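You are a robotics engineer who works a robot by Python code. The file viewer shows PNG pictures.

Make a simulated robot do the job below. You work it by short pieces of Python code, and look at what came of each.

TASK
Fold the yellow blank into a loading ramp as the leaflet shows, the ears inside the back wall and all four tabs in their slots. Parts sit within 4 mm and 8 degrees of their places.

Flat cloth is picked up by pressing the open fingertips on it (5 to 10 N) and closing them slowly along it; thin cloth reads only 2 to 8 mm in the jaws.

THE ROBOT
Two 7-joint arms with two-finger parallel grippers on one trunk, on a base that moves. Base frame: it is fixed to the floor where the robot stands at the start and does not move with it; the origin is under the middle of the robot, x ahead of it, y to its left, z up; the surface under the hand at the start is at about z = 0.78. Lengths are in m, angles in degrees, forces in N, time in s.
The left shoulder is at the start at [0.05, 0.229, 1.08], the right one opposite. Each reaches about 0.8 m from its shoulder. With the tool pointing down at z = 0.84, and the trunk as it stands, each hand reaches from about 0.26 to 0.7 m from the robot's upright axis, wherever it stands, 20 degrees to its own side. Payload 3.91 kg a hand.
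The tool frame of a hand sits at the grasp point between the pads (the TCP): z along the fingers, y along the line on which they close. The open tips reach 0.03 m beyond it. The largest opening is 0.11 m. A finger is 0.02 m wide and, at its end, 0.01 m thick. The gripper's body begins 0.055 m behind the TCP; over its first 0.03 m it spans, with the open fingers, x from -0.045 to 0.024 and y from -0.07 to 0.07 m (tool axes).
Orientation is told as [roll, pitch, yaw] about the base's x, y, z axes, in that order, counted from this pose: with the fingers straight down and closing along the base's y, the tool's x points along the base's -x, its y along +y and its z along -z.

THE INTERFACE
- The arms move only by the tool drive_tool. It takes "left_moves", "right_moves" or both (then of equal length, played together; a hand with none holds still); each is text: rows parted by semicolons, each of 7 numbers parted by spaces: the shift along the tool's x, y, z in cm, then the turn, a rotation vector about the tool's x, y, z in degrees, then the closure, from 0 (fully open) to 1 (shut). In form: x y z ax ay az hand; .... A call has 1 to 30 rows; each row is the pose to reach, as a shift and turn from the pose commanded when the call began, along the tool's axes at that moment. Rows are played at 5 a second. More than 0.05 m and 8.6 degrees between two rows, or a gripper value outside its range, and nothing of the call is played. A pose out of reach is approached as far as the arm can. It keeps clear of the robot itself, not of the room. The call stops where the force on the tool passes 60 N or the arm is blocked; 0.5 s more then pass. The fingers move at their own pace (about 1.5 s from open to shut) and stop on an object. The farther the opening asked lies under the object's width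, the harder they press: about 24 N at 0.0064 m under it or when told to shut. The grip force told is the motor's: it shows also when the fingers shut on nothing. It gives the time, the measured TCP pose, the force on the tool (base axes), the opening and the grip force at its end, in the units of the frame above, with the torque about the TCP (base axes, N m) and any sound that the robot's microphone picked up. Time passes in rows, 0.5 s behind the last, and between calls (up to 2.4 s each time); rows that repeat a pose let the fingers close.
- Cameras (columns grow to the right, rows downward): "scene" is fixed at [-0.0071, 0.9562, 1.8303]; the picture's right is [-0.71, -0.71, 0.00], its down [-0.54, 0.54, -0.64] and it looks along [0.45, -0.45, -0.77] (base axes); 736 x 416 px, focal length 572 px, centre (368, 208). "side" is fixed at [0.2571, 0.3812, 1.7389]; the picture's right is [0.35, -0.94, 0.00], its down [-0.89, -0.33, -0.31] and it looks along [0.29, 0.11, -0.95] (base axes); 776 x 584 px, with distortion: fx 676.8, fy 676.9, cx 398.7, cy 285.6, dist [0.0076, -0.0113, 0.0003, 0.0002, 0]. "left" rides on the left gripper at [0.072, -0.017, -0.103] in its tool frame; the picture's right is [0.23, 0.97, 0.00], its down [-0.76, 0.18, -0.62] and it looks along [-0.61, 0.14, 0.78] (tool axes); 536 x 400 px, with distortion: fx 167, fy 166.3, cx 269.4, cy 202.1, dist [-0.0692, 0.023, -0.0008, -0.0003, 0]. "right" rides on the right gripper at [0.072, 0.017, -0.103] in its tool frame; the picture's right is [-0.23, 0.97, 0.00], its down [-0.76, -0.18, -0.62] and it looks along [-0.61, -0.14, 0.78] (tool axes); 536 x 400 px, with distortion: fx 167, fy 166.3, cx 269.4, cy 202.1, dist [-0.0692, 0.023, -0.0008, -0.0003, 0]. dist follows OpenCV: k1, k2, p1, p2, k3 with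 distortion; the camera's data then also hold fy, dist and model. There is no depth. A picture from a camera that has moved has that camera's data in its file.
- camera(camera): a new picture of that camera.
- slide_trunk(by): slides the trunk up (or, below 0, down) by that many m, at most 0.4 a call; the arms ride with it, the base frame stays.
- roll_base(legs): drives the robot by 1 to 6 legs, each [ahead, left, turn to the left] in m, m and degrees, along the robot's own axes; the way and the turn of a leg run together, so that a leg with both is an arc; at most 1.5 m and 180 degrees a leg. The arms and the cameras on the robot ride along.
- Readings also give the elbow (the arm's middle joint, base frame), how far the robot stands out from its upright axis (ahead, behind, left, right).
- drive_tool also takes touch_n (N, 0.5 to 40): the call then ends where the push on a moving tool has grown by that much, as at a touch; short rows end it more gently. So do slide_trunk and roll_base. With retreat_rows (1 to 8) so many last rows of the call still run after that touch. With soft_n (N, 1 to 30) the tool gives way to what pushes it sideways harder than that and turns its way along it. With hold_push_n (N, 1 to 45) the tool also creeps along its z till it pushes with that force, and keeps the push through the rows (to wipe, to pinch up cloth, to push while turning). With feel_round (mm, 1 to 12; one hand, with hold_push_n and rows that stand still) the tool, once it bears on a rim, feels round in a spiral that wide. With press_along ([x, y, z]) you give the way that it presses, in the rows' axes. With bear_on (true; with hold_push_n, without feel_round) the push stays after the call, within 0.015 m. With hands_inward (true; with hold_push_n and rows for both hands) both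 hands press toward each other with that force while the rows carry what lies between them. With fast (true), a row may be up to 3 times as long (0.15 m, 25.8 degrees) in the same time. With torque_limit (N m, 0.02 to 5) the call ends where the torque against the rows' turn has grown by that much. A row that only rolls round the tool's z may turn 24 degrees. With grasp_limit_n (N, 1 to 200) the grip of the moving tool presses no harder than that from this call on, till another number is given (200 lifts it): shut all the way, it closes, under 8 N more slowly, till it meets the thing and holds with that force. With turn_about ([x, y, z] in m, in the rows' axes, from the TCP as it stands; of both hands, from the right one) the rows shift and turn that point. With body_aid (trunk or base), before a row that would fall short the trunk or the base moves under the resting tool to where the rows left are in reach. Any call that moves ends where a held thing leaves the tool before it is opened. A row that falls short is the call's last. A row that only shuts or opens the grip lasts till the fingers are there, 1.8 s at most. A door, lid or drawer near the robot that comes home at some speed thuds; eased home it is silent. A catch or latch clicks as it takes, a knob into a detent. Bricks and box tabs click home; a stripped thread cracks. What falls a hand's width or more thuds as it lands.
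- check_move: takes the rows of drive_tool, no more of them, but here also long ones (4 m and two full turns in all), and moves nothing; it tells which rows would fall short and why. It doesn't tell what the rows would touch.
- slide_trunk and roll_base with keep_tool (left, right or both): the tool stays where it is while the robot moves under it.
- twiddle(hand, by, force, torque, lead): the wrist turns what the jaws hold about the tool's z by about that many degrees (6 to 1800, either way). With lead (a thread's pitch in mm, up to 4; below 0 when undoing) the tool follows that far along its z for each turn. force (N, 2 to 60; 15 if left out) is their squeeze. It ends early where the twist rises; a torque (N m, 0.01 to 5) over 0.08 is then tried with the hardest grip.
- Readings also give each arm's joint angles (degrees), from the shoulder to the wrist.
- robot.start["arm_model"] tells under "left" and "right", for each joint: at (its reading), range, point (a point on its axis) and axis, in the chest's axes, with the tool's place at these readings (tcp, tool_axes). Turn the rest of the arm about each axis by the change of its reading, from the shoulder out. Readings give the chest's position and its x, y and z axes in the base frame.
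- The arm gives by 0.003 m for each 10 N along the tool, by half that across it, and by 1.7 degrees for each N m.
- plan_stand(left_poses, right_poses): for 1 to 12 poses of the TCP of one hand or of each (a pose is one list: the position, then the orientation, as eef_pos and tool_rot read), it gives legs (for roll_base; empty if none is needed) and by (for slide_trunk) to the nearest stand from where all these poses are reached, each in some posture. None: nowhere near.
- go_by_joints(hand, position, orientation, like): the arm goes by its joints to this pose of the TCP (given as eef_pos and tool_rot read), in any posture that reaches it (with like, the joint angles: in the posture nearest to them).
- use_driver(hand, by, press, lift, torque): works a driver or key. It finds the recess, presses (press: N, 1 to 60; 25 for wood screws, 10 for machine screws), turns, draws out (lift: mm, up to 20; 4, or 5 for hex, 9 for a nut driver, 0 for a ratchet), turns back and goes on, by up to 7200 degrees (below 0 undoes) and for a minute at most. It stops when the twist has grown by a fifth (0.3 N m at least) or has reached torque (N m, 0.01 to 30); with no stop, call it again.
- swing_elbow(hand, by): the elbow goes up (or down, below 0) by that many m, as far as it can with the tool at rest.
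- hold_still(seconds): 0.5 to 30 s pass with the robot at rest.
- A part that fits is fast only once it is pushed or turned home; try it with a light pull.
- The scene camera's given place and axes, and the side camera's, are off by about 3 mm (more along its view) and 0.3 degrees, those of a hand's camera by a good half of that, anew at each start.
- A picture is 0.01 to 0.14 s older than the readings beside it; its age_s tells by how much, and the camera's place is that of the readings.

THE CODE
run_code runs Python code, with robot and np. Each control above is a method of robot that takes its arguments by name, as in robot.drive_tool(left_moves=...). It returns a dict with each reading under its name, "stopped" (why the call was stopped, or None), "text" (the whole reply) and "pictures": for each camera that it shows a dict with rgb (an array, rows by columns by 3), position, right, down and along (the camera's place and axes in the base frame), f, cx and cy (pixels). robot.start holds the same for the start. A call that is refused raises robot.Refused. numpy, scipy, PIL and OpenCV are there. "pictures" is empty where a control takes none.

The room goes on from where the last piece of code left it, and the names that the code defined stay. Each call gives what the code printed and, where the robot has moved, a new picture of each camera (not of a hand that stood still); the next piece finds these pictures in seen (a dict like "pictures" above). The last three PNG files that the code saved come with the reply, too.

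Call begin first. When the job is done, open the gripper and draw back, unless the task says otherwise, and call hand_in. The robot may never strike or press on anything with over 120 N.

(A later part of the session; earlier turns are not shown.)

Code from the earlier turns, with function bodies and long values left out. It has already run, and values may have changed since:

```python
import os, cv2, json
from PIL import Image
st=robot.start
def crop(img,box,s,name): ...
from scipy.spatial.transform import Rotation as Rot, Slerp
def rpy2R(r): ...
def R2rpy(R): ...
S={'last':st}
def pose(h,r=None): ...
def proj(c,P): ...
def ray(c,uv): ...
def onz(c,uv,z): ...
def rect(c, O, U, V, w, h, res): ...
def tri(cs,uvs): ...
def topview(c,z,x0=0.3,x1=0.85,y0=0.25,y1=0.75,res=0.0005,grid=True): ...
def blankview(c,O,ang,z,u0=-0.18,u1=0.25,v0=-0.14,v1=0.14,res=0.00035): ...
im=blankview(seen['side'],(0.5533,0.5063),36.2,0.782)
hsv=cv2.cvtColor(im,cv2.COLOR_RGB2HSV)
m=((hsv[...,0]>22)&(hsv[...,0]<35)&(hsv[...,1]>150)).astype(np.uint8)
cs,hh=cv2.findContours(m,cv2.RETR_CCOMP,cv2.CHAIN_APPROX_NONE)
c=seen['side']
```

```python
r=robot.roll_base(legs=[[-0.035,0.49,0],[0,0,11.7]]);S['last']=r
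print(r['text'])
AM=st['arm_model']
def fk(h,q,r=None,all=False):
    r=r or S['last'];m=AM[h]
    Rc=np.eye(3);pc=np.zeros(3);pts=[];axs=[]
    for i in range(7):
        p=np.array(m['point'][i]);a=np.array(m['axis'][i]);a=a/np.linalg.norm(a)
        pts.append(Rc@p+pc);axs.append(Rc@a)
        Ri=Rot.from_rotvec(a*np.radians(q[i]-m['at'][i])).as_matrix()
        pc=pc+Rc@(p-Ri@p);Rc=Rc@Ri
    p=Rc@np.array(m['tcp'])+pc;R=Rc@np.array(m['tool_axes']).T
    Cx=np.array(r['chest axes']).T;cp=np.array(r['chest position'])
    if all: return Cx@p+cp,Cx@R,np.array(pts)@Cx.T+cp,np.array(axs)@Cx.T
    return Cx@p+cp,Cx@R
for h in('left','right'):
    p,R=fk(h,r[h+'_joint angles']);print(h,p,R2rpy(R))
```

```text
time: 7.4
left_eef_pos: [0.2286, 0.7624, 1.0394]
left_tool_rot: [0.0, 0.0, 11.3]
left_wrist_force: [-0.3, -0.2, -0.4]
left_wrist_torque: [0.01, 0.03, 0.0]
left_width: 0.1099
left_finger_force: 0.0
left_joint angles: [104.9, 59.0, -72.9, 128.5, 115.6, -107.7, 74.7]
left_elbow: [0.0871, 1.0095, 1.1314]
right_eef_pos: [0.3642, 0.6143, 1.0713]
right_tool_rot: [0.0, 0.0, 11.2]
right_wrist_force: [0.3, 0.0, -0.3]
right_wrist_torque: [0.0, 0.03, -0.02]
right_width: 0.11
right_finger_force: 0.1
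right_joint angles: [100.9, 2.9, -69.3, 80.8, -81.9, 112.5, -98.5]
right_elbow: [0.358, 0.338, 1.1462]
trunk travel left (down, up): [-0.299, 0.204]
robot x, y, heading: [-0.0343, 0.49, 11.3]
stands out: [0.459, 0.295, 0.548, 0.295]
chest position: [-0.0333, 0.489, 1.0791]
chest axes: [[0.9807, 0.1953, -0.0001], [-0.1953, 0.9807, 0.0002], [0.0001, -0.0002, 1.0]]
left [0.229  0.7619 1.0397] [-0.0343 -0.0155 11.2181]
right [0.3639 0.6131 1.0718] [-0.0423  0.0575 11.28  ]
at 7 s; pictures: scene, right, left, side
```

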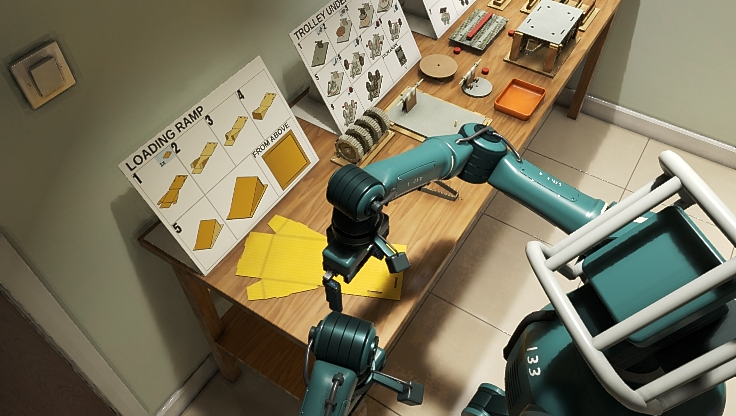

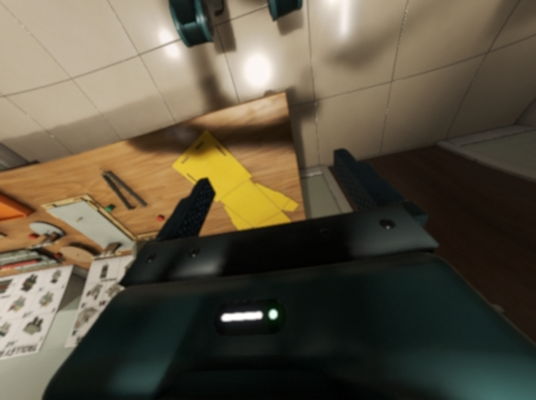

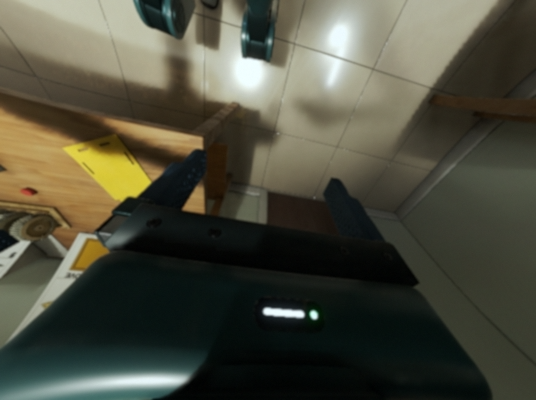

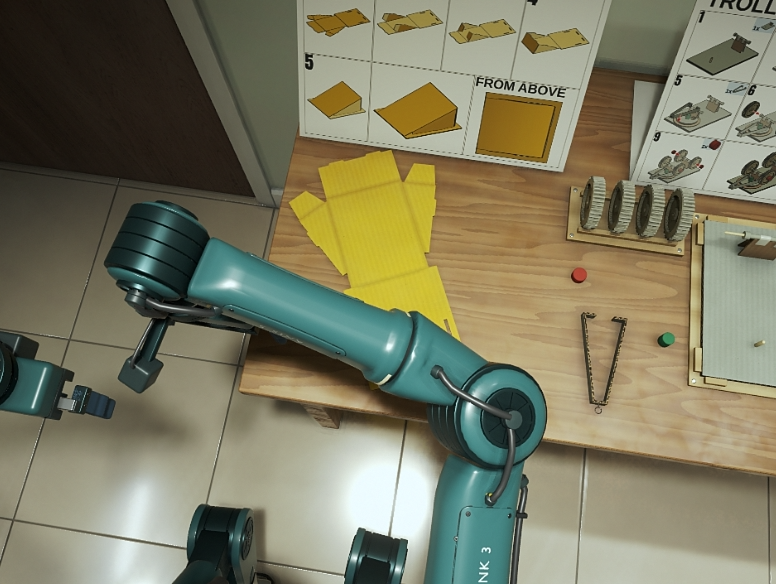

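```python
TA=11.6
A=np.array([np.cos(np.radians(TA)),np.sin(np.radians(TA)),0]);B=np.array([-A[1],A[0],0]);Z=np.array([0,0,1.])
T={'C':np.array([0.3206,0.645,0.78])}
RT=np.stack([A,B,Z],1)
def W(a,b,h): return T['C']+a*A+b*B+h*Z
def toT(p): return (np.array(p)-T['C'])@RT
def RW(roll=0,pitch=0,yaw=0): return RT@rpy2R([roll,pitch,yaw])
def Rzy(z,y):
    z=np.array(z,float);z/=np.linalg.norm(z);y=np.array(y,float);y-=z*(y@z);y/=np.linalg.norm(y)
    return np.stack([np.cross(y,z),y,z],1)
G={'left':0.,'right':0.}
CMD={'left':None,'right':None}
def cur(h):
    p,R=pose(h)
    if CMD[h] is not None and np.linalg.norm(CMD[h][0]-p)<0.012: return CMD[h]
    return p,R
def interp(p0,R0_,g0,wps,step,astep):
    out=[]
    for wp in wps:
        p1,R1=wp[0],wp[1];g1=wp[2] if len(wp)>2 and wp[2] is not None else g0
        rv=Rot.from_matrix(R0_.T@R1).as_rotvec()
        n=max(1,int(np.ceil(max(np.linalg.norm(p1-p0)/step,np.degrees(np.linalg.norm(rv))/astep)-1e-6)))
        for i in range(1,n+1):
            t=i/n;out.append((p0+(p1-p0)*t,R0_@Rot.from_rotvec(rv*t).as_matrix(),g1))
        p0,R0_,g0=p1,R1,g1
    return out
def rows(p0,R0_,seq):
    return ';'.join(' '.join('%.4f'%x for x in list(R0_.T@(p-p0)*100)+list(np.degrees(Rot.from_matrix(R0_.T@R).as_rotvec()))+[g]) for p,R,g in seq)
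def show(r=None,hs=('left','right')):
    r=r or S['last']
    for h in hs:
        p,R=pose(h,r)
        print(h,'tcpT',np.round(toT(p)*1000,1),'tipT',np.round(toT(p+0.03*R[:,2])*1000,1),'rpyT',np.round(R2rpy(RT.T@R),1),'F_T',np.round(np.array(r[h+'_wrist_force'])@RT,1),'w',r[h+'_width'],'gf',r[h+'_finger_force'],'q',r[h+'_joint angles'])
    extra=[l for l in r['text'].split('\n') if not any(l.startswith(k) for k in('left_','right_','chest','robot x','stands','trunk travel','time','left joints allow','right joints allow'))]
    if r['stopped'] or extra: print('  stopped:',r['stopped'],extra)
def mv(left=None,right=None,step=0.03,astep=7,quiet=False,check=False,**kw):
    seqs={}
    for h,w in(('left',left),('right',right)):
        if w is not None:
            p,R=cur(h);seqs[h]=interp(p,R,G[h],w,step,astep)
    n=max(len(s) for s in seqs.values())
    for h in seqs: seqs[h]+= [seqs[h][-1]]*(n-len(seqs[h]))
    if check:
        k=max(1,int(np.ceil(n/30)))
        r=robot.check_move(**{h+'_moves':rows(*cur(h),s[::-1][::k][::-1]) for h,s in seqs.items()});print(r['text']);return r
    for i in range(0,n,30):
        args={h+'_moves':rows(*cur(h),s[i:i+30]) for h,s in seqs.items()}
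        r=robot.drive_tool(**args,**kw);S['last']=r
        for h,s in seqs.items():
            e=s[i:i+30][-1];G[h]=e[2]
            CMD[h]=None if (r['stopped'] or 'hold_push_n' in kw or 'soft_n' in kw) else (e[0],e[1])
            if CMD[h] is not None and np.linalg.norm(pose(h)[0]-e[0])>0.012:
                print('!! short',h,np.round(toT(e[0])*1000,1));CMD[h]=None;show(r);return r
        if r['stopped']: break
    if not quiet: show(r,seqs.keys())
    return r
def tip(p,R,g=None): return (p-0.03*R[:,2],R,g)
def other(fn,**kw):
    r=getattr(robot,fn)(**kw);S['last']=r
    if fn in('roll_base','slide_trunk'): CMD['left']=CMD['right']=None
    if fn in('go_by_joints',): CMD[kw['hand']]=None
    return r
r=other('roll_base',legs=[[0.05,0,0]]);print(r['robot x, y, heading'],toT(r['chest position']))
mv(right=[tip(W(0.08,-0.37,0.15),RW(),1.0),tip(W(0.08,-0.37,0.03),RW(),1.0)])
```

```text
[0.0169, 0.4989, 11.2] [-0.3277 -0.0809  0.2979]
right tcpT [  79.8 -367.2   58.7] tipT [  79.7 -367.2   28.7] rpyT [0.  0.1 0.2] F_T [-0.4 -0.  -0.4] w 0.0 gf 18.1 q [82.0, 64.1, -91.0, 113.3, -96.3, 84.0, -130.9]
at 12 s; pictures: scene, right, left, side
```

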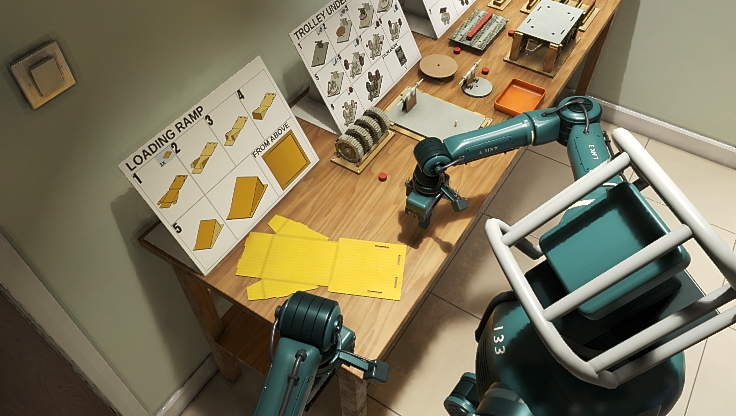

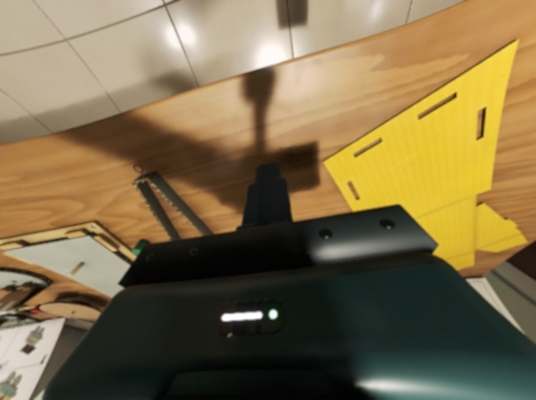

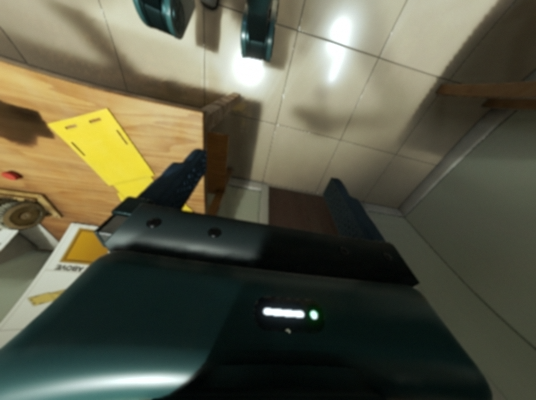

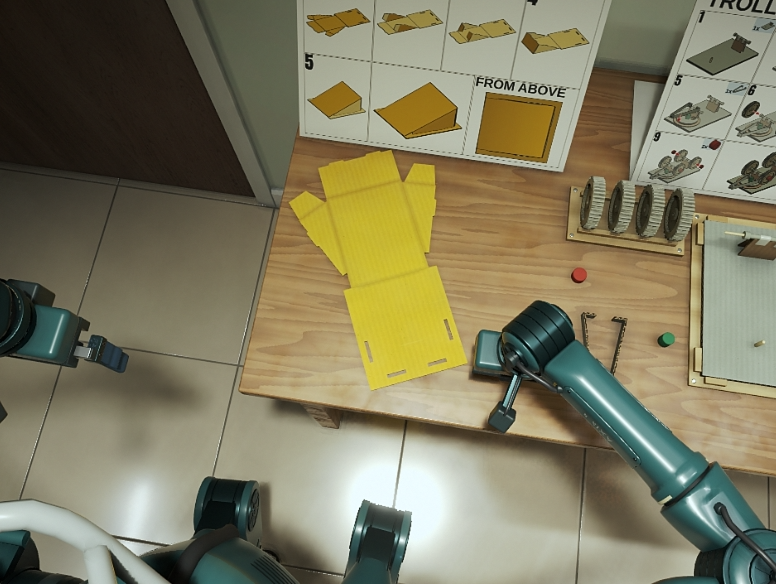

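```python
def touch(h,d,dist,n=3,step=0.002):
    p,R=cur(h)
    return mv(**{h:[(p+np.array(d)*dist,R)]},step=step,touch_n=n,quiet=True)
def meanF(h,s=1.0):
    r=other('hold_still',seconds=s);return np.array(r[h+'_wrist_force'])@RT
mv(right=[tip(W(0.08,-0.37,0.012),RW())])
r=touch('right',-Z,0.02,3,0.001);show(r,['right']);print(meanF('right'));show(None,['right'])
mv(right=[tip(W(0.08,-0.37,0.03),RW()),tip(W(0.10,-0.23,0.03),RW()),tip(W(0.10,-0.23,0.012),RW())])
r=touch('right',-Z,0.02,3,0.001);show(r,['right']);print(meanF('right'));show(None,['right'])
print(r['text'])
```

```text
right tcpT [  80.1 -369.1   41.5] tipT [  80.1 -369.1   11.5] rpyT [0.  0.  0.2] F_T [-0.1 -0.3  0.6] w 0.0 gf 18.5 q [79.9, 63.9, -91.8, 112.6, -98.2, 81.8, -131.1]
right tcpT [  79.7 -368.3   29.1] tipT [  79.7 -368.3   -0.9] rpyT [0.  0.  0.2] F_T [-0.6  0.3 -0.4] w 0.0 gf 18.7 q [78.7, 63.7, -92.3, 112.2, -99.3, 80.6, -131.1]
  stopped: stopped in row 14 (right hand): the force on the tool changed by as much as was asked; the commanded pose now lies on the row's line, as far along as the tool got ["stopped in row 14 (right hand): the force on the tool changed by as much as was asked; the commanded pose now lies on the row's line, as far along as the tool got"]
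[-0.4119 -0.0175 -0.1   ]
right tcpT [  79.8 -368.4   29.1] tipT [  79.8 -368.4   -0.9] rpyT [0.  0.  0.2] F_T [-0.4 -0.  -0.1] w 0.0 gf 18.4 q [78.7, 63.7, -92.3, 112.2, -99.3, 80.5, -131.1]
right tcpT [  99.9 -231.7   42. ] tipT [  99.9 -231.7   12. ] rpyT [0.  0.  0.2] F_T [-0.4  0.8  0.5] w 0.0 gf 18.4 q [80.0, 40.6, -91.2, 107.2, -99.4, 85.0, -113.3]
right tcpT [  99.9 -231.8   33.5] tipT [  99.9 -231.8    3.5] rpyT [0.  0.  0.2] F_T [-0.4  0.6  0.9] w 0.0 gf 18.7 q [79.1, 40.4, -91.7, 106.7, -100.5, 84.1, -113.6]
  stopped: stopped in row 12 (right hand): the force on the tool changed by as much as was asked; the commanded pose now lies on the row's line, as far along as the tool got ["stopped in row 12 (right hand): the force on the tool changed by as much as was asked; the commanded pose now lies on the row's line, as far along as the tool got"]
[-0.4119 -0.0175  0.3   ]
right tcpT [  99.9 -231.9   33.5] tipT [  99.9 -231.9    3.5] rpyT [0.  0.  0.2] F_T [-0.4 -0.   0.3] w 0.0 gf 18.6 q [79.0, 40.5, -91.7, 106.7, -100.5, 84.1, -113.6]
time: 21.9
left_eef_pos: [0.2785, 0.7726, 1.0389]
left_tool_rot: [0.0, 0.0, 11.3]
left_wrist_force: [-0.2, -0.1, -0.8]
left_wrist_torque: [0.0, 0.0, 0.0]
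left_width: 0.1099
left_finger_force: 0.0
left_joint angles: [104.1, 59.4, -73.4, 129.2, 114.6, -107.0, 74.6]
left_elbow: [0.1351, 1.0186, 1.1351]
right_eef_pos: [0.4651, 0.438, 0.8135]
right_tool_rot: [0.0, 0.0, 11.8]
right_wrist_force: [-0.5, 0.5, 0.9]
right_wrist_torque: [0.0, 0.03, -0.01]
right_width: 0.0
right_finger_force: 18.7
right_joint angles: [79.1, 40.4, -91.7, 106.7, -100.5, 84.1, -113.6]
right_elbow: [0.3837, 0.151, 1.037]
right joints allow a turn about the tool's z of: [290.0, -60.0]
trunk travel left (down, up): [-0.306, 0.197]
robot x, y, heading: [0.0172, 0.4989, 11.2]
stands out: [0.474, 0.295, 0.549, 0.474]
chest position: [0.0161, 0.5008, 1.0858]
chest axes: [[0.9808, 0.1951, 0.0001], [-0.1951, 0.9808, 0.0], [-0.0001, 0.0, 1.0]]
stopped in row 12 (right hand): the force on the tool changed by as much as was asked; the commanded pose now lies on the row's line, as far along as the tool got
at 23 s; pictures: scene, right, side
```

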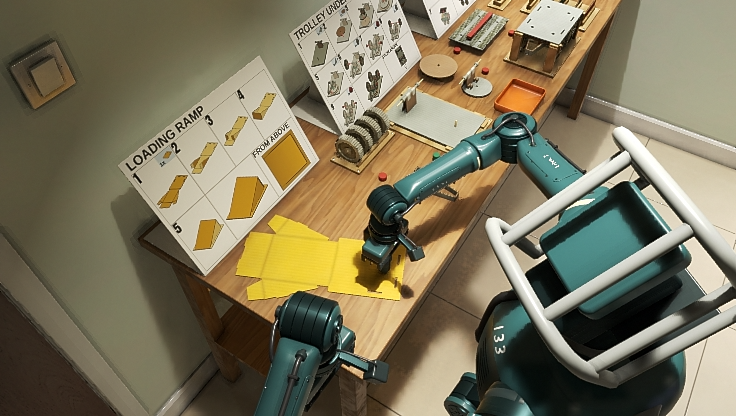

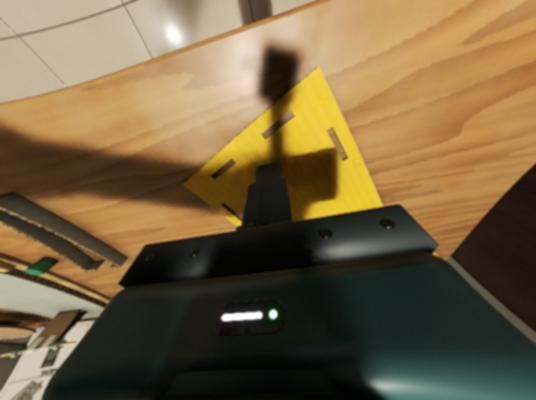

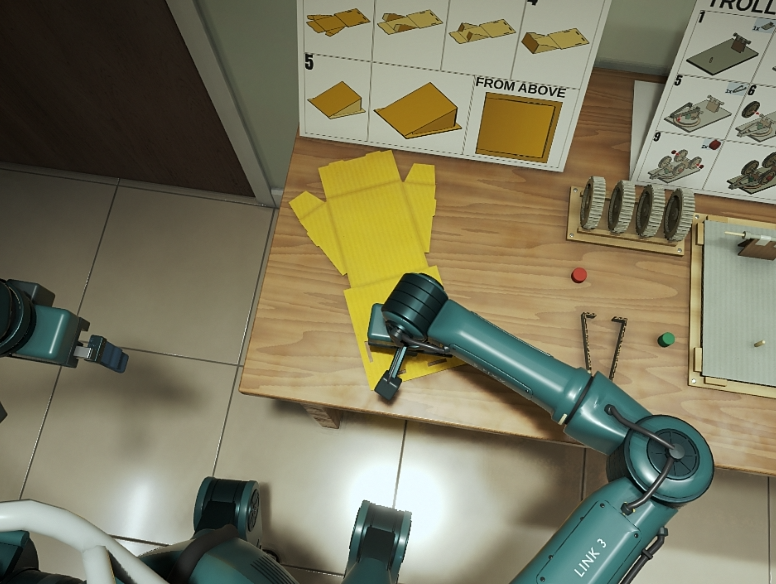

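```python
def show(r=None,hs=('left','right')):
    r=r or S['last']
    for h in hs:
        p,R=pose(h,r)
        print(h,'tipT',np.round(toT(p+0.03*R[:,2])*1000,1),'rpyT',np.round(R2rpy(RT.T@R),1),'F_T',np.round(np.array(r[h+'_wrist_force'])@RT,1),'w',r[h+'_width'],'gf',r[h+'_finger_force'],'q',np.round(r[h+'_joint angles']).astype(int).tolist())
    extra=[l for l in r['text'].split('\n') if not any(l.startswith(k) for k in('left_','right_','chest','robot x','stands','trunk travel','time','left joints allow','right joints allow'))]
    if extra: print('  >>',[e[:200] for e in extra])
for hh in (0.0025,0.0015,0.0005,-0.0005):
    mv(right=[tip(W(0.10,-0.232,hh),RW())],quiet=True);meanF('right');print(hh,end=' ');show(None,['right'])
mv(right=[tip(W(0.10,-0.232,0.03),RW())])
```

```text
0.0025 right tipT [  99.9 -231.     2.5] rpyT [ 0.   0.1 -0.4] F_T [-0.7 -0.9  3. ] w 0.0 gf 18.5 q [79, 40, -92, 106, -100, 84, -113]
0.0015 right tipT [ 100.  -231.     2.4] rpyT [ 0.   0.  -0.4] F_T [-0.6 -1.   5.2] w 0.0 gf 18.6 q [79, 40, -92, 106, -100, 84, -113]
0.0005 right tipT [  99.9 -231.     2.4] rpyT [ 0.1 -0.1 -0.4] F_T [ 0.8 -0.1  5.7] w 0.0 gf 18.7 q [79, 40, -92, 107, -101, 84, -113]
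-0.0005 right tipT [  99.9 -231.     2.4] rpyT [ 0.1 -0.1 -0.4] F_T [ 0.5 -0.   8.7] w 0.0 gf 18.4 q [79, 40, -92, 107, -101, 84, -113]
right tipT [  99.1 -231.    28.8] rpyT [ 0.   0.2 -0.4] F_T [0.2 0.6 0.4] w 0.0 gf 18.8 q [81, 41, -90, 108, -98, 87, -113]
at 29 s; pictures: scene, right, side
```

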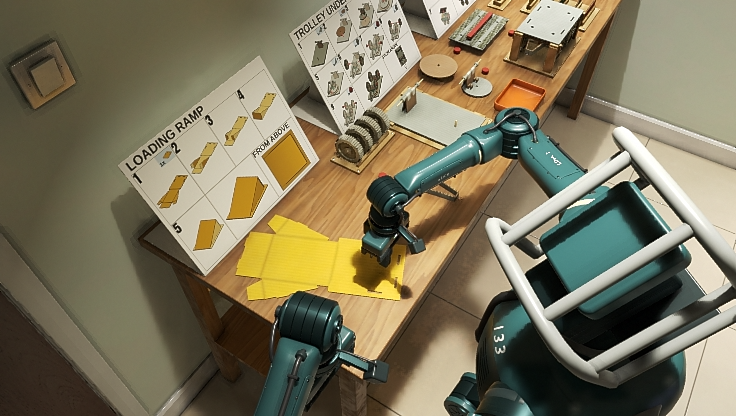

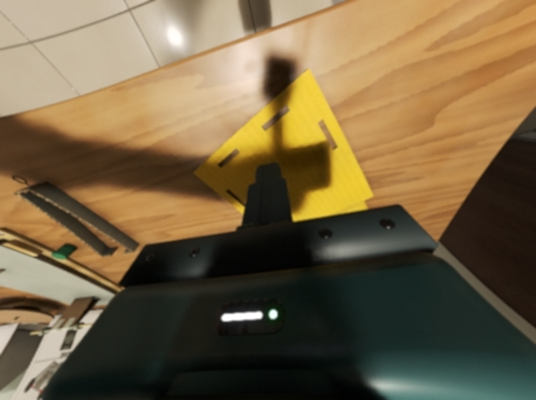

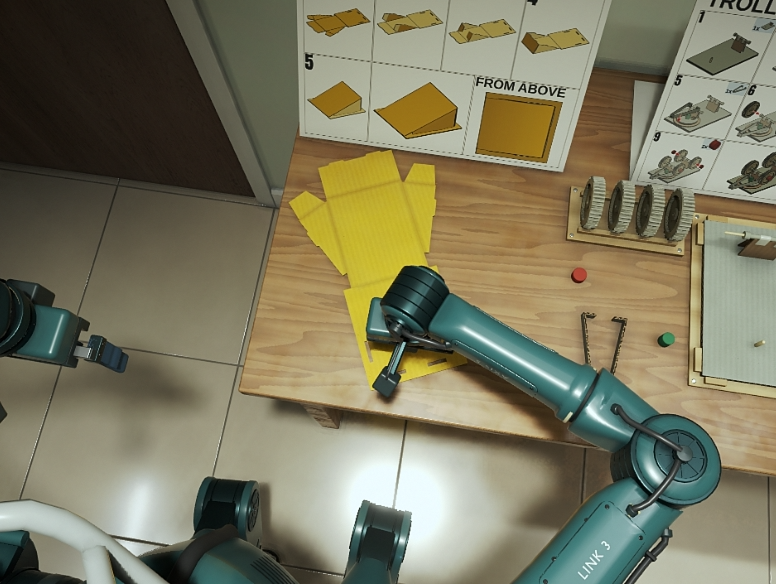

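```python
o=toT([0.5533,0.5063,0.78]);BP=[o[0],o[1],36.2-TA];print(BP)
def BL(u,v,h,bp=None):
    bp=bp or BP;t=np.radians(bp[2])
    return W(bp[0]+u*np.cos(t)-v*np.sin(t),bp[1]+u*np.sin(t)+v*np.cos(t),h)
def toB(p,bp=None):
    bp=bp or BP;t=np.radians(bp[2]);q=toT(p);x=q[0]-bp[0];y=q[1]-bp[1]
    return np.array([x*np.cos(t)+y*np.sin(t),-x*np.sin(t)+y*np.cos(t),q[2]])
R=RW(0,0,BP[2])
mv(right=[tip(BL(0.05,0,0.04),R,0.15),tip(BL(0.05,0,0.04),R),tip(BL(0.05,0,0.04),R),tip(BL(0.05,0,0.012),R)],step=0.02)
mv(right=[tip(BL(0.05,0,0.0005),R)],step=0.003);print(meanF('right'))
b1=[BP[0]-0.06,BP[1],BP[2]]
mv(right=[tip(BL(0.05,0,0.0005,b1),R)],step=0.006);print(meanF('right'))
```

```text
[np.float64(0.20005765291882205), np.float64(-0.18265791937009504), 24.6]
right tipT [ 245.1 -160.7   11.6] rpyT [-0.1 -0.1 24.4] F_T [-0.2  0.6  1.4] w 0.0935 gf 0.1 q [82, 13, -90, 59, -96, 84, -158]
right tipT [ 246.3 -163.7    2.1] rpyT [-0.  -0.2 24.4] F_T [-0.5  0.1  5.3] w 0.0934 gf 0.0 q [81, 13, -90, 58, -96, 84, -159]
[-0.2413 -1.1755  5.    ]
right tipT [ 188.  -160.8    2.5] rpyT [ 0.  -0.2 24.2] F_T [ 1.7 -0.9  7.2] w 0.0934 gf 0.0 q [80, 21, -91, 79, -98, 84, -146]
[3.0444 0.9063 7.9   ]
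at 38 s; pictures: scene, right, side
```

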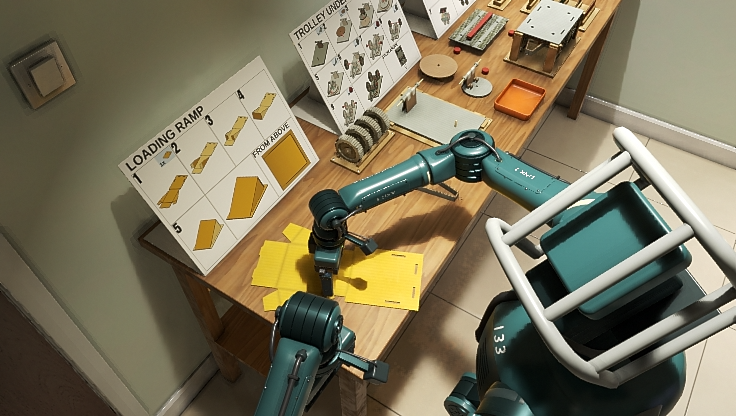

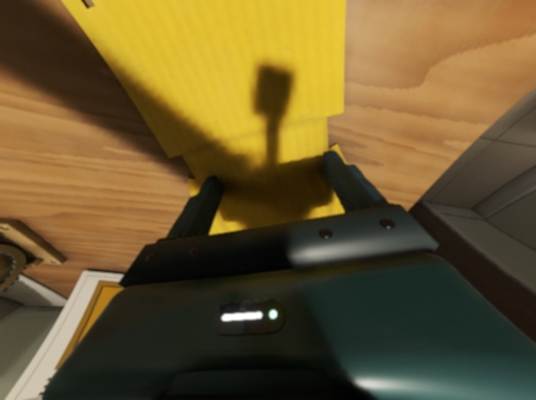

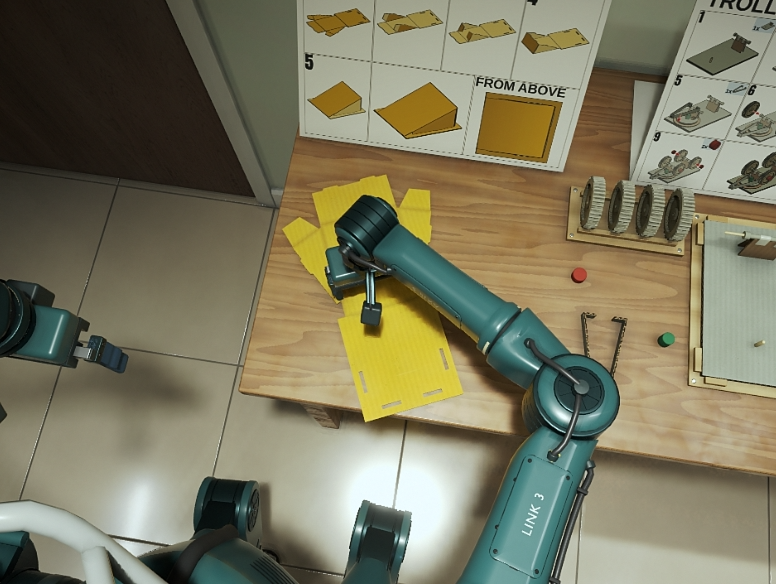

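```python
def drag(h,b0,b1,u,v,dyaw,hh=0.0005,step=0.008,astep=4):
    n=int(np.ceil(max(np.linalg.norm(BL(u,v,0,b0)-BL(u,v,0,b1))/step,abs(b1[2]-b0[2])/astep)))
    p0=BL(u,v,hh,b0);p1=BL(u,v,hh,b1)
    w=[tip(p0+(p1-p0)*t,RW(0,0,b0[2]+(b1[2]-b0[2])*t+dyaw)) for t in np.linspace(0,1,n+1)[1:]]
    return mv(**{h:w})
b2=[0.11,-0.063,0]
drag('right',b1,b2,0.05,0,0,hh=0.001);BP=b2
R=RW()
mv(right=[tip(BL(0.05,0,0.03),R),tip(BL(0.0,-0.2,0.12),R,1.0)])
# outline model
PAN={'base':[(0,72),(-154,72),(-154,-72),(0,-72)],'deck':[(0,60),(151,60),(151,-60),(0,-60)],
 'back':[(151,60),(205,60),(205,41),(208.5,41),(208.5,19),(205,19),(205,-19),(208.5,-19),(208.5,-41),(205,-41),(205,-60),(151,-60)],
 'side':[(23,60),(23,68),(79,89.5),(78,92.5),(103,102.5),(104.5,99.8),(128,109),(146,63),(146,60)],'ear':[(146,63),(128,109),(161,117),(172,88)]}
def rotabout(P,p0,ax,deg):
    ax=np.array(ax,float);ax/=np.linalg.norm(ax)
    return (np.array(P,float)-p0)@Rot.from_rotvec(ax*np.radians(deg)).as_matrix().T+p0
def model(ang,hz=0.0,top=0.0):
    # ang: sL,sR,eL,eR,back,main ; mm, blank frame, z=0 on the upper face of the flat blank
    f=lambda k:np.array([(x,y,top) for x,y in PAN[k]],float)
    out={'base':f('base'),'deck':f('deck'),'back':rotabout(f('back'),np.array([151,0,hz]),[0,-1,0],ang[4])}
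    for nm,s,a,e in(('L',1,ang[0],ang[2]),('R',-1,ang[1],ang[3])):
        ear=rotabout(f('ear'),np.array([146,63,hz]),[18,-46,0],e)
        out['side'+nm]=rotabout(f('side'),np.array([0,60,hz]),[1,0,0],a)*[1,s,1]
        out['ear'+nm]=rotabout(ear,np.array([0,60,hz]),[1,0,0],a)*[1,s,1]
    for k in out:
        if k!='base': out[k]=rotabout(out[k],np.array([0,0,hz]),[0,-1,0],ang[5])
    return out
def overlay(c,ang,bp=None,s=4,box=None,h0=0.0025,col=(255,0,0),draw=True,**kw):
    M=model(ang,**kw);uv={k:proj(c,np.array([BL(x/1e3,y/1e3,h0+z/1e3,bp) for x,y,z in P])) for k,P in M.items()}
    if box is None:
        al=np.concatenate(list(uv.values()));H,Wd=c['rgb'].shape[:2]
        box=(int(max(0,al[:,0].min()-25)),int(max(0,al[:,1].min()-25)),int(min(Wd,al[:,0].max()+25)),int(min(H,al[:,1].max()+25)))
    im=cv2.resize(c['rgb'][box[1]:box[3],box[0]:box[2]],None,fx=s,fy=s,interpolation=cv2.INTER_CUBIC)
    if draw:
      for k,q in uv.items():
        q=(q-box[:2]+0.5)*s-0.5
        cv2.polylines(im,[np.round(q*16).astype(np.int32)],True,col,1,cv2.LINE_AA,4)
    return im
def cam(n): return robot.camera(camera=n)['pictures'][n]
def save(im,n): Image.fromarray(im).save(n)
save(overlay(cam('side'),[0]*6),'a.png')
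```

```text
right tipT [160.1 -65.1   1.6] rpyT [-0.7 -0.2 -0.2] F_T [ 2.1 -2.8  6.7] w 0.0939 gf 1.2 q [80, 7, -91, 74, -100, 86, -113]
right tipT [ 110.8 -261.8  120.4] rpyT [ 0.1 -0.3 -0.3] F_T [-0.2  0.  -0.9] w 0.0 gf 19.2 q [89, 45, -82, 108, -89, 97, -118]
at 43 s; pictures: scene, right, side, a.png
```

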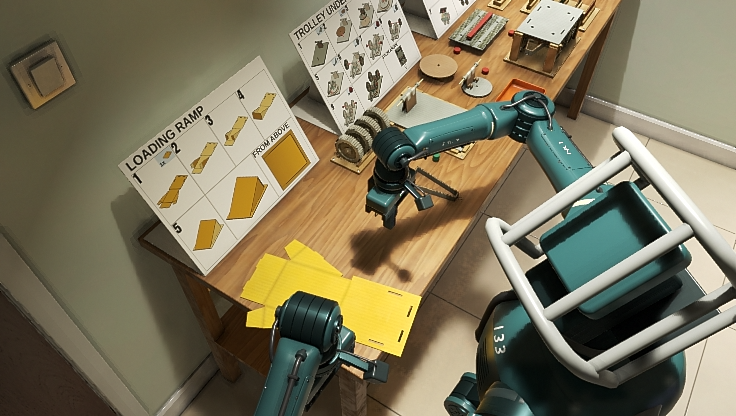

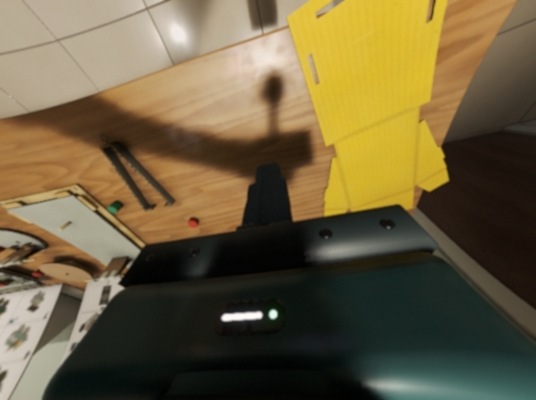

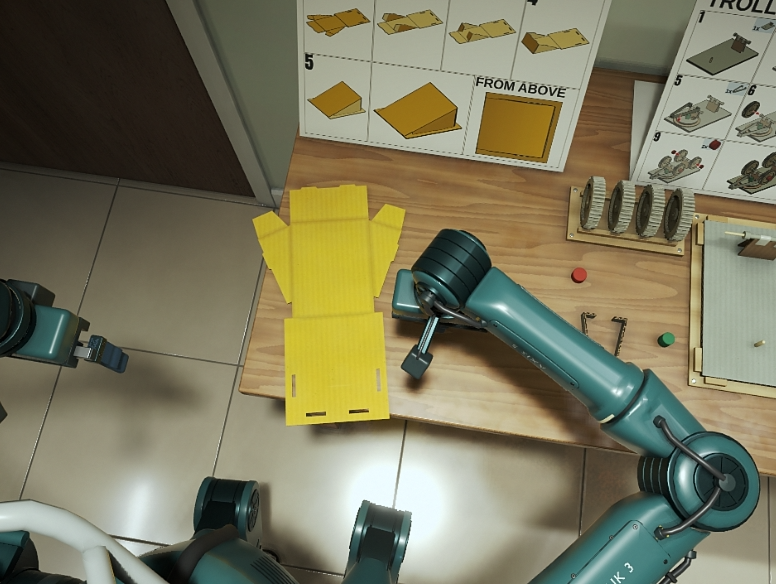

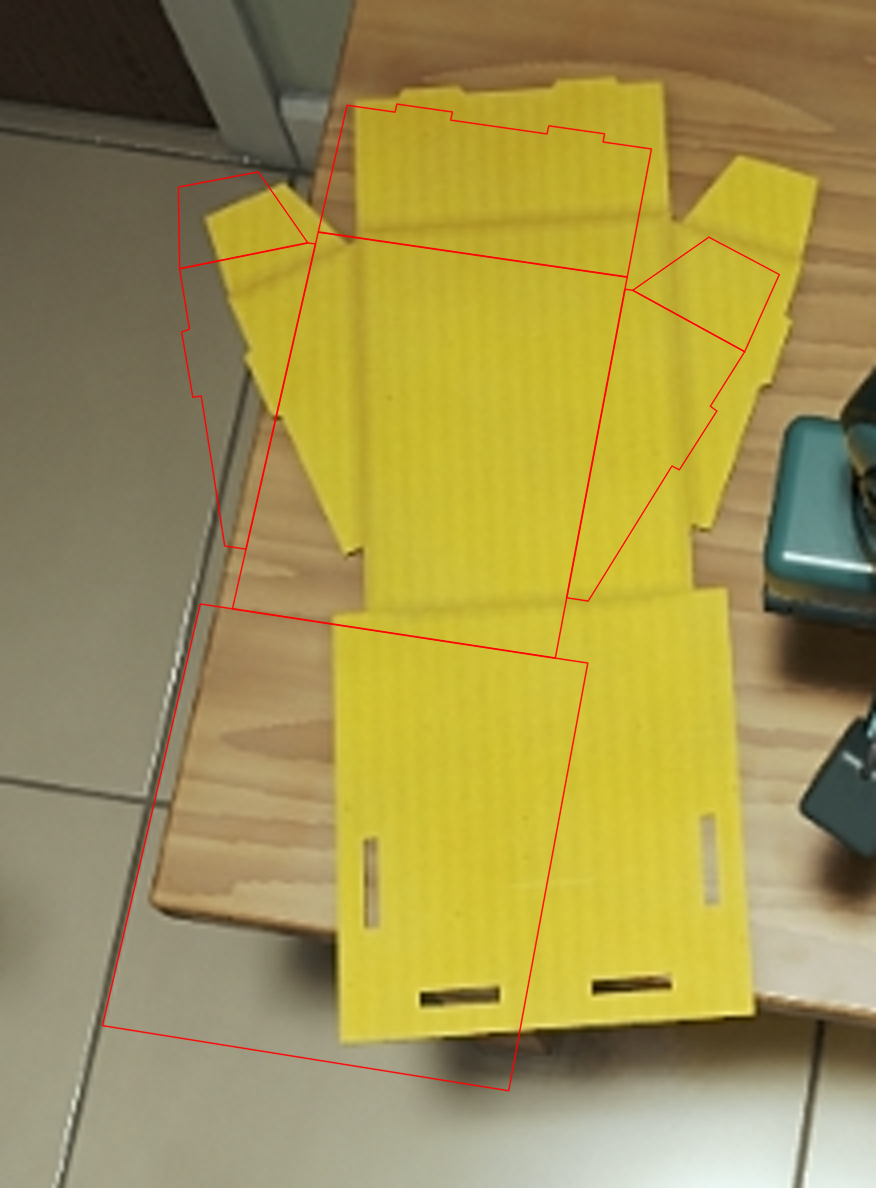

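```python
from scipy.optimize import minimize, least_squares
from scipy.ndimage import map_coordinates, gaussian_filter
def yel(c):
    x=c['rgb'].astype(float)
    # yellowness: green minus blue against red
    return (x[...,1]-x[...,2])/(x[...,0]+x[...,1]+20)
def BLv(P,bp,h0=0.0025):
    t=np.radians(bp[2]);P=np.array(P,float)/1e3
    q=np.stack([bp[0]+P[:,0]*np.cos(t)-P[:,1]*np.sin(t),bp[1]+P[:,0]*np.sin(t)+P[:,1]*np.cos(t),h0+P[:,2]],1)
    return T['C']+q@RT.T
EDG={'base':[((0,72),(-154,72)),((-154,72),(-154,-72)),((-154,-72),(0,-72))],
     'deck':[((2,60),(21,60)),((2,-60),(21,-60))],
     'back':[((153,60),(205,60)),((205,17),(205,-17)),((205,-60),(153,-60))],
     'sideL':[((25,68.8),(77,88.7))],'sideR':[((25,-68.8),(77,-88.7))]}
def fitflat(c,bp,keys=('base','deck','back','sideL','sideR'),rng=(12,5,3,3),verbose=True):
    Y=gaussian_filter(yel(c),0.6);bp=np.array(bp,float)
    pts=[];nr=[]
    for k in keys:
        for p,q in EDG[k]:
            p=np.array(p,float);q=np.array(q,float);L=np.linalg.norm(q-p);d=(q-p)/L;n=np.array([d[1],-d[0]])
            cen={'base':(-77,0),'deck':(75,0),'back':(178,0),'sideL':(100,60),'sideR':(100,-60)}[k]
            if n@(p-cen)<0:n=-n
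            for s in np.arange(4,L-3,3.): pts.append(p+d*s);nr.append(n)
    pts=np.array(pts);nr=np.array(nr);z=np.zeros((len(pts),1))
    for R_ in rng:
        ss=np.arange(-R_-2,R_+2.01,0.2)
        prof=np.stack([map_coordinates(Y,proj(c,BLv(np.hstack([pts+nr*s,z]),bp))[:,::-1].T,order=1) for s in ss],1)
        g=-(prof[:,10:]-prof[:,:-10]);sm=ss[5:-5];j=g.argmax(1);ok=(g.max(1)>0.08)&(prof[np.arange(len(j)),j]>0.25)
        off=np.array([ (lambda w:(w*sm).sum()/max(w.sum(),1e-9))(np.clip(g[i]-0.6*g[i].max(),0,None)*(abs(sm-sm[j[i]])<3)) for i in range(len(j))])
        f=lambda x:((nr[:,0]*(x[0]-x[2]*pts[:,1]/100)+nr[:,1]*(x[1]+x[2]*pts[:,0]/100))+x[3]-off)[ok]
        s=least_squares(lambda x:np.append(f(x),x[3]*0.5),np.zeros(4),loss='soft_l1',f_scale=0.5);x=s.x
        t=np.radians(bp[2]);bp=bp+[(x[0]*np.cos(t)-x[1]*np.sin(t))/1e3,(x[0]*np.sin(t)+x[1]*np.cos(t))/1e3,np.degrees(x[2]/100)]
    if verbose: print('fit',np.round(bp*[1e3,1e3,1],1),'n',ok.sum(),'/',len(ok),'med res',np.round(np.median(abs(f(x))),2),'bias',np.round(x[3],2))
    return list(bp)
def from2(c,uvL,uvR):
    # the two free corners of the base: left (v>0) and right
    p=[toT(q) for q in onz(c,[uvL,uvR],0.7825)];d=p[0]-p[1];t=np.arctan2(-d[0],d[1]);m=(p[0]+p[1])/2
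    return [m[0]+0.154*np.cos(t),m[1]+0.154*np.sin(t),np.degrees(t)]
c=seen['side'];BP=from2(c,(286,425),(389,419));print(BP)
BP=fitflat(c,BP);bs=fitflat(seen['scene'],BP);br=fitflat(seen['right'],BP,keys=('base','deck','sideL'))
save(overlay(c,[0]*6),'a.png')
```

```text
[np.float64(0.1290282457158577), np.float64(-0.11224736498143836), np.float64(12.17386333937598)]
fit [ 128.5 -110.    12.7] n 36 / 225 med res 0.16 bias 1.9
fit [ 122.8 -111.    12.8] n 56 / 225 med res 0.21 bias 0.0
fit [ 158.1 -151.5  -15. ] n 39 / 169 med res 0.29 bias -0.0
at 43 s; pictures: a.png
```

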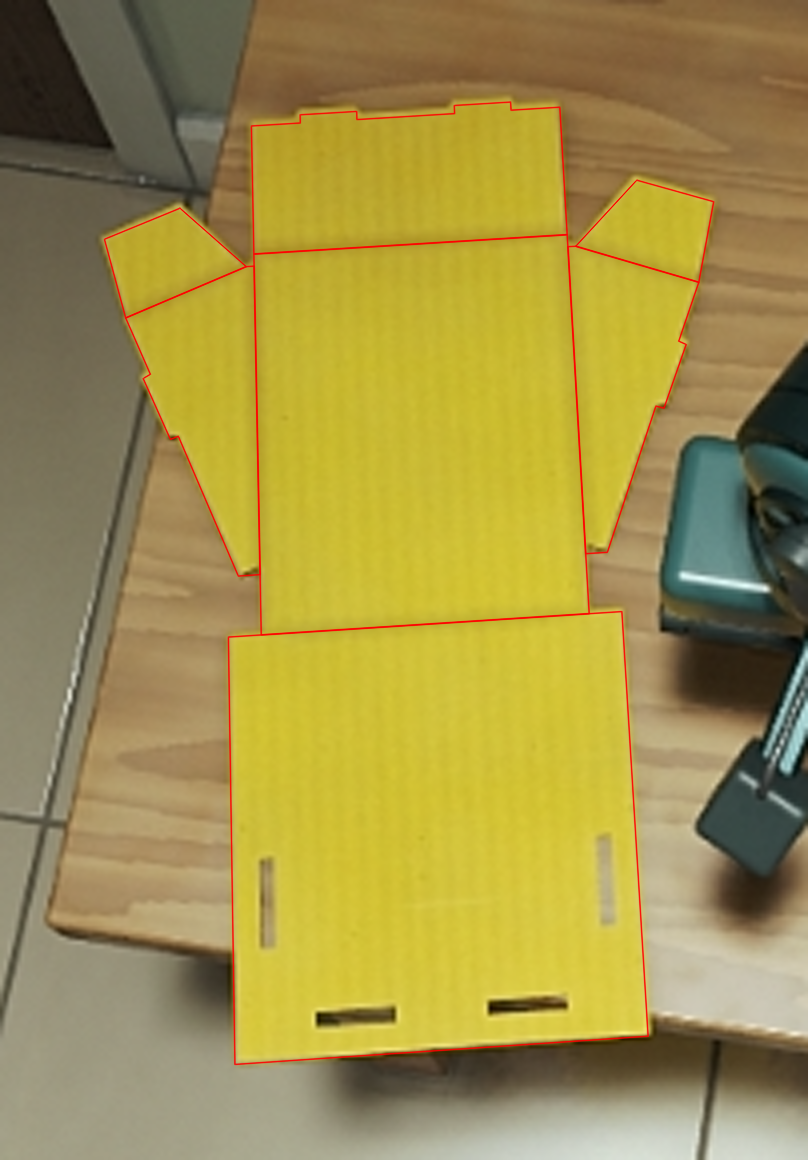

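```python
import inspect
def fitflat(c,bp,keys=('base','deck','back','sideL','sideR'),rng=(8,4,3,3),verbose=True,h0=0.0025):
    Y=gaussian_filter(yel(c),0.6);bp=np.array(bp,float)
    pts=[];nr=[]
    for k in keys:
        for p,q in EDG[k]:
            p=np.array(p,float);q=np.array(q,float);L=np.linalg.norm(q-p);d=(q-p)/L;n=np.array([d[1],-d[0]])
            cen={'base':(-77,0),'deck':(75,0),'back':(178,0),'sideL':(100,60),'sideR':(100,-60)}[k]
            if n@(p-cen)<0:n=-n
            for s in np.arange(4,L-3,3.): pts.append(p+d*s);nr.append(n)
    pts=np.array(pts);nr=np.array(nr);z=np.zeros((len(pts),1))
    for R_ in rng:
        ss=np.arange(-R_-3,R_+3.01,0.2)
        prof=np.stack([map_coordinates(Y,proj(c,BLv(np.hstack([pts+nr*s,z]),bp,h0))[:,::-1].T,order=1) for s in ss],1)
        g=-(prof[:,20:]-prof[:,:-20]);sm=ss[10:-10];j=g.argmax(1);ok=(g.max(1)>0.06)&(prof[np.arange(len(j)),j]>0.22)
        off=np.array([ (lambda w:(w*sm).sum()/max(w.sum(),1e-9))(np.clip(g[i]-0.6*g[i].max(),0,None)*(abs(sm-sm[j[i]])<3)) for i in range(len(j))])
        f=lambda x:((nr[:,0]*(x[0]-x[2]*pts[:,1]/100)+nr[:,1]*(x[1]+x[2]*pts[:,0]/100))+x[3]-off)[ok]
        s=least_squares(lambda x:np.append(f(x),x[3]*3),np.zeros(4),loss='soft_l1',f_scale=0.5);x=s.x
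        t=np.radians(bp[2]);bp=bp+[(x[0]*np.cos(t)-x[1]*np.sin(t))/1e3,(x[0]*np.sin(t)+x[1]*np.cos(t))/1e3,np.degrees(x[2]/100)]
    if verbose: print('fit',np.round(bp*[1e3,1e3,1],1),'n',ok.sum(),'/',len(ok),'med res',np.round(np.median(abs(f(x))),2),'bias',np.round(x[3],2))
    return [float(v) for v in bp]
BP=fitflat(c,BP);bs=fitflat(seen['scene'],BP);br=fitflat(seen['right'],BP,keys=('base','deck','sideL'))
def drag(h,b0,b1,u,v,dyaw,push=8,step=0.008,astep=4):
    n=int(np.ceil(max(np.linalg.norm(BL(u,v,0,b0)-BL(u,v,0,b1))/step,abs(b1[2]-b0[2])/astep)))
    p,R=pose(h);CMD[h]=None;hh=toT(p)[2]-0.03
    mv(**{h:[(p,R)]*5},hold_push_n=push,bear_on=True)
    p0=BL(u,v,hh,b0);p1=BL(u,v,hh,b1)
    w=[tip(p0+(p1-p0)*t,RW(0,0,b0[2]+(b1[2]-b0[2])*t+dyaw)) for t in np.linspace(0,1,n+1)[1:]]
    return mv(**{h:w},hold_push_n=push)
R=RW(0,0,BP[2])
mv(right=[tip(BL(0.05,0,0.04),R,0.15),tip(BL(0.05,0,0.04),R),tip(BL(0.05,0,0.04),R),tip(BL(0.05,0,0.012),R)],step=0.02)
mv(right=[tip(BL(0.05,0,0.003),R)],step=0.003)
r=drag('right',BP,b2,0.05,0,0);print(r['text'])
```

```text
fit [ 127.3 -110.5   12.8] n 225 / 225 med res 0.42 bias 0.41
fit [ 124.1 -112.5   13. ] n 116 / 225 med res 0.23 bias 1.29
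fit [ 129.9 -109.7   12.9] n 116 / 169 med res 0.18 bias 1.21
right tipT [177.  -98.1  11.5] rpyT [-0.   0.1 12.5] F_T [-0.2 -0.7 -0.8] w 0.094 gf 0.0 q [80, 12, -89, 75, -99, 86, -130]
right tipT [175.8 -99.6   2.1] rpyT [-0.   0.1 12.3] F_T [ 1.  -0.3  0.6] w 0.094 gf 0.1 q [80, 12, -90, 74, -99, 86, -130]
right tipT [175.9 -99.6   2. ] rpyT [ 0.   0.  12.3] F_T [-0.7 -0.8  7.8] w 0.094 gf 0.0 q [80, 12, -90, 74, -99, 85, -130]
right tipT [162.  -64.2   3.7] rpyT [ 0.  -0.1  0.1] F_T [ 1.6 -1.8  7.3] w 0.0934 gf 0.1 q [79, 7, -90, 74, -100, 86, -113]
time: 49.5
left_eef_pos: [0.2782, 0.7723, 1.0391]
left_tool_rot: [0.0, 0.1, 11.3]
left_wrist_force: [0.2, 0.1, 0.1]
left_wrist_torque: [-0.01, -0.01, -0.02]
left_width: 0.1099
left_finger_force: 0.0
left_joint angles: [104.1, 59.4, -73.4, 129.2, 114.6, -107.0, 74.6]
left_elbow: [0.1351, 1.0186, 1.1351]
right_eef_pos: [0.4921, 0.6147, 0.8137]
right_tool_rot: [0.0, -0.1, 11.7]
right_wrist_force: [1.9, -1.4, 7.3]
right_wrist_torque: [-0.12, -0.03, 0.18]
right_width: 0.0934
right_finger_force: 0.1
right_joint angles: [79.0, 7.1, -89.6, 73.9, -100.3, 86.1, -113.4]
right_elbow: [0.4129, 0.3258, 1.0248]
right joints allow a turn about the tool's z of: [310.0, -60.0]
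trunk travel left (down, up): [-0.306, 0.197]
robot x, y, heading: [0.0172, 0.4989, 11.2]
stands out: [0.534, 0.295, 0.549, 0.306]
chest position: [0.0157, 0.5006, 1.0859]
chest axes: [[0.9808, 0.1951, 0.0005], [-0.1951, 0.9808, 0.0002], [-0.0005, -0.0003, 1.0]]
at 50 s; pictures: scene, right, side
```

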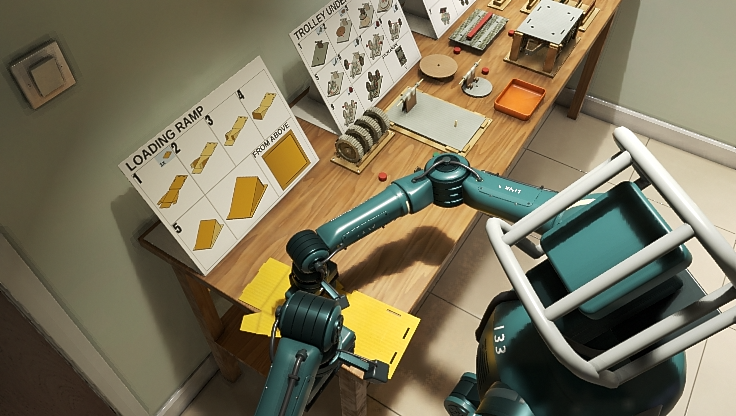

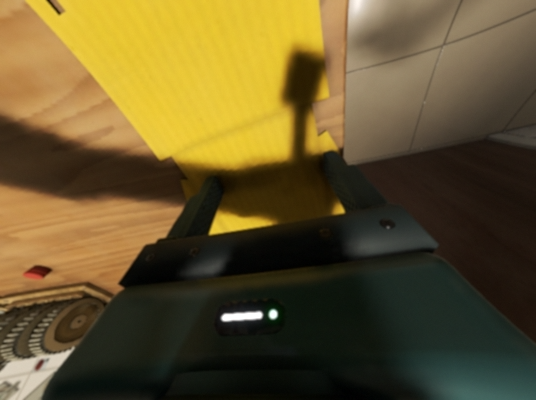

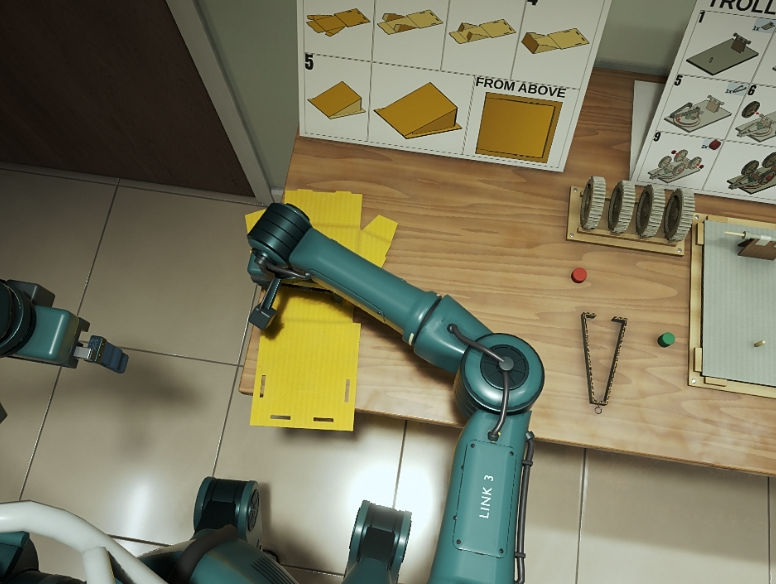

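```python
c=seen['side'];BP=from2(c,(250.5,425),(353.5,431));print(BP)
BP=fitflat(c,BP,keys=('base','back'));br=fitflat(seen['right'],BP,keys=('base','deck'))
print(toB(pose('right')[0]))
def dragto(h,b1,push=8,step=0.005,astep=2.5):
    p,R=pose(h);q=toB(p);dy=R2rpy(RT.T@R)[2]-BP[2]
    return drag(h,BP,b1,q[0],q[1],dy,push,step,astep)
dragto('right',b2)
c=cam('side');BP=fitflat(c,b2,keys=('base','back'),rng=(12,8,4,3));br=fitflat(cam('right'),BP,keys=('base','deck'))
save(overlay(c,[0]*6),'a.png')
```

```text
[np.float64(0.11602703138505951), np.float64(-0.08225406056391449), np.float64(5.603670620294741)]
fit [115.2 -80.3   5.7] n 169 / 183 med res 0.42 bias 0.58
fit [115.4 -82.3   5.5] n 51 / 152 med res 0.13 bias 0.93
[0.0481 0.0114 0.0337]
right tipT [162.  -63.9   3.6] rpyT [-0.  -0.2 -0. ] F_T [ 0.5 -3.7  7.3] w 0.0934 gf 0.0 q [79, 7, -90, 74, -100, 86, -113]
right tipT [157.9 -51.6   3.6] rpyT [ 0.  -0.1 -5.2] F_T [ 1.9 -2.6  8.2] w 0.0938 gf 0.0 q [79, 5, -89, 73, -101, 86, -107]
fit [112.1 -68.1   2.3] n 173 / 183 med res 0.63 bias 1.31
fit [112.3 -71.2   2.1] n 53 / 152 med res 0.2 bias 1.31
at 52 s; pictures: scene, right, side, a.png
```

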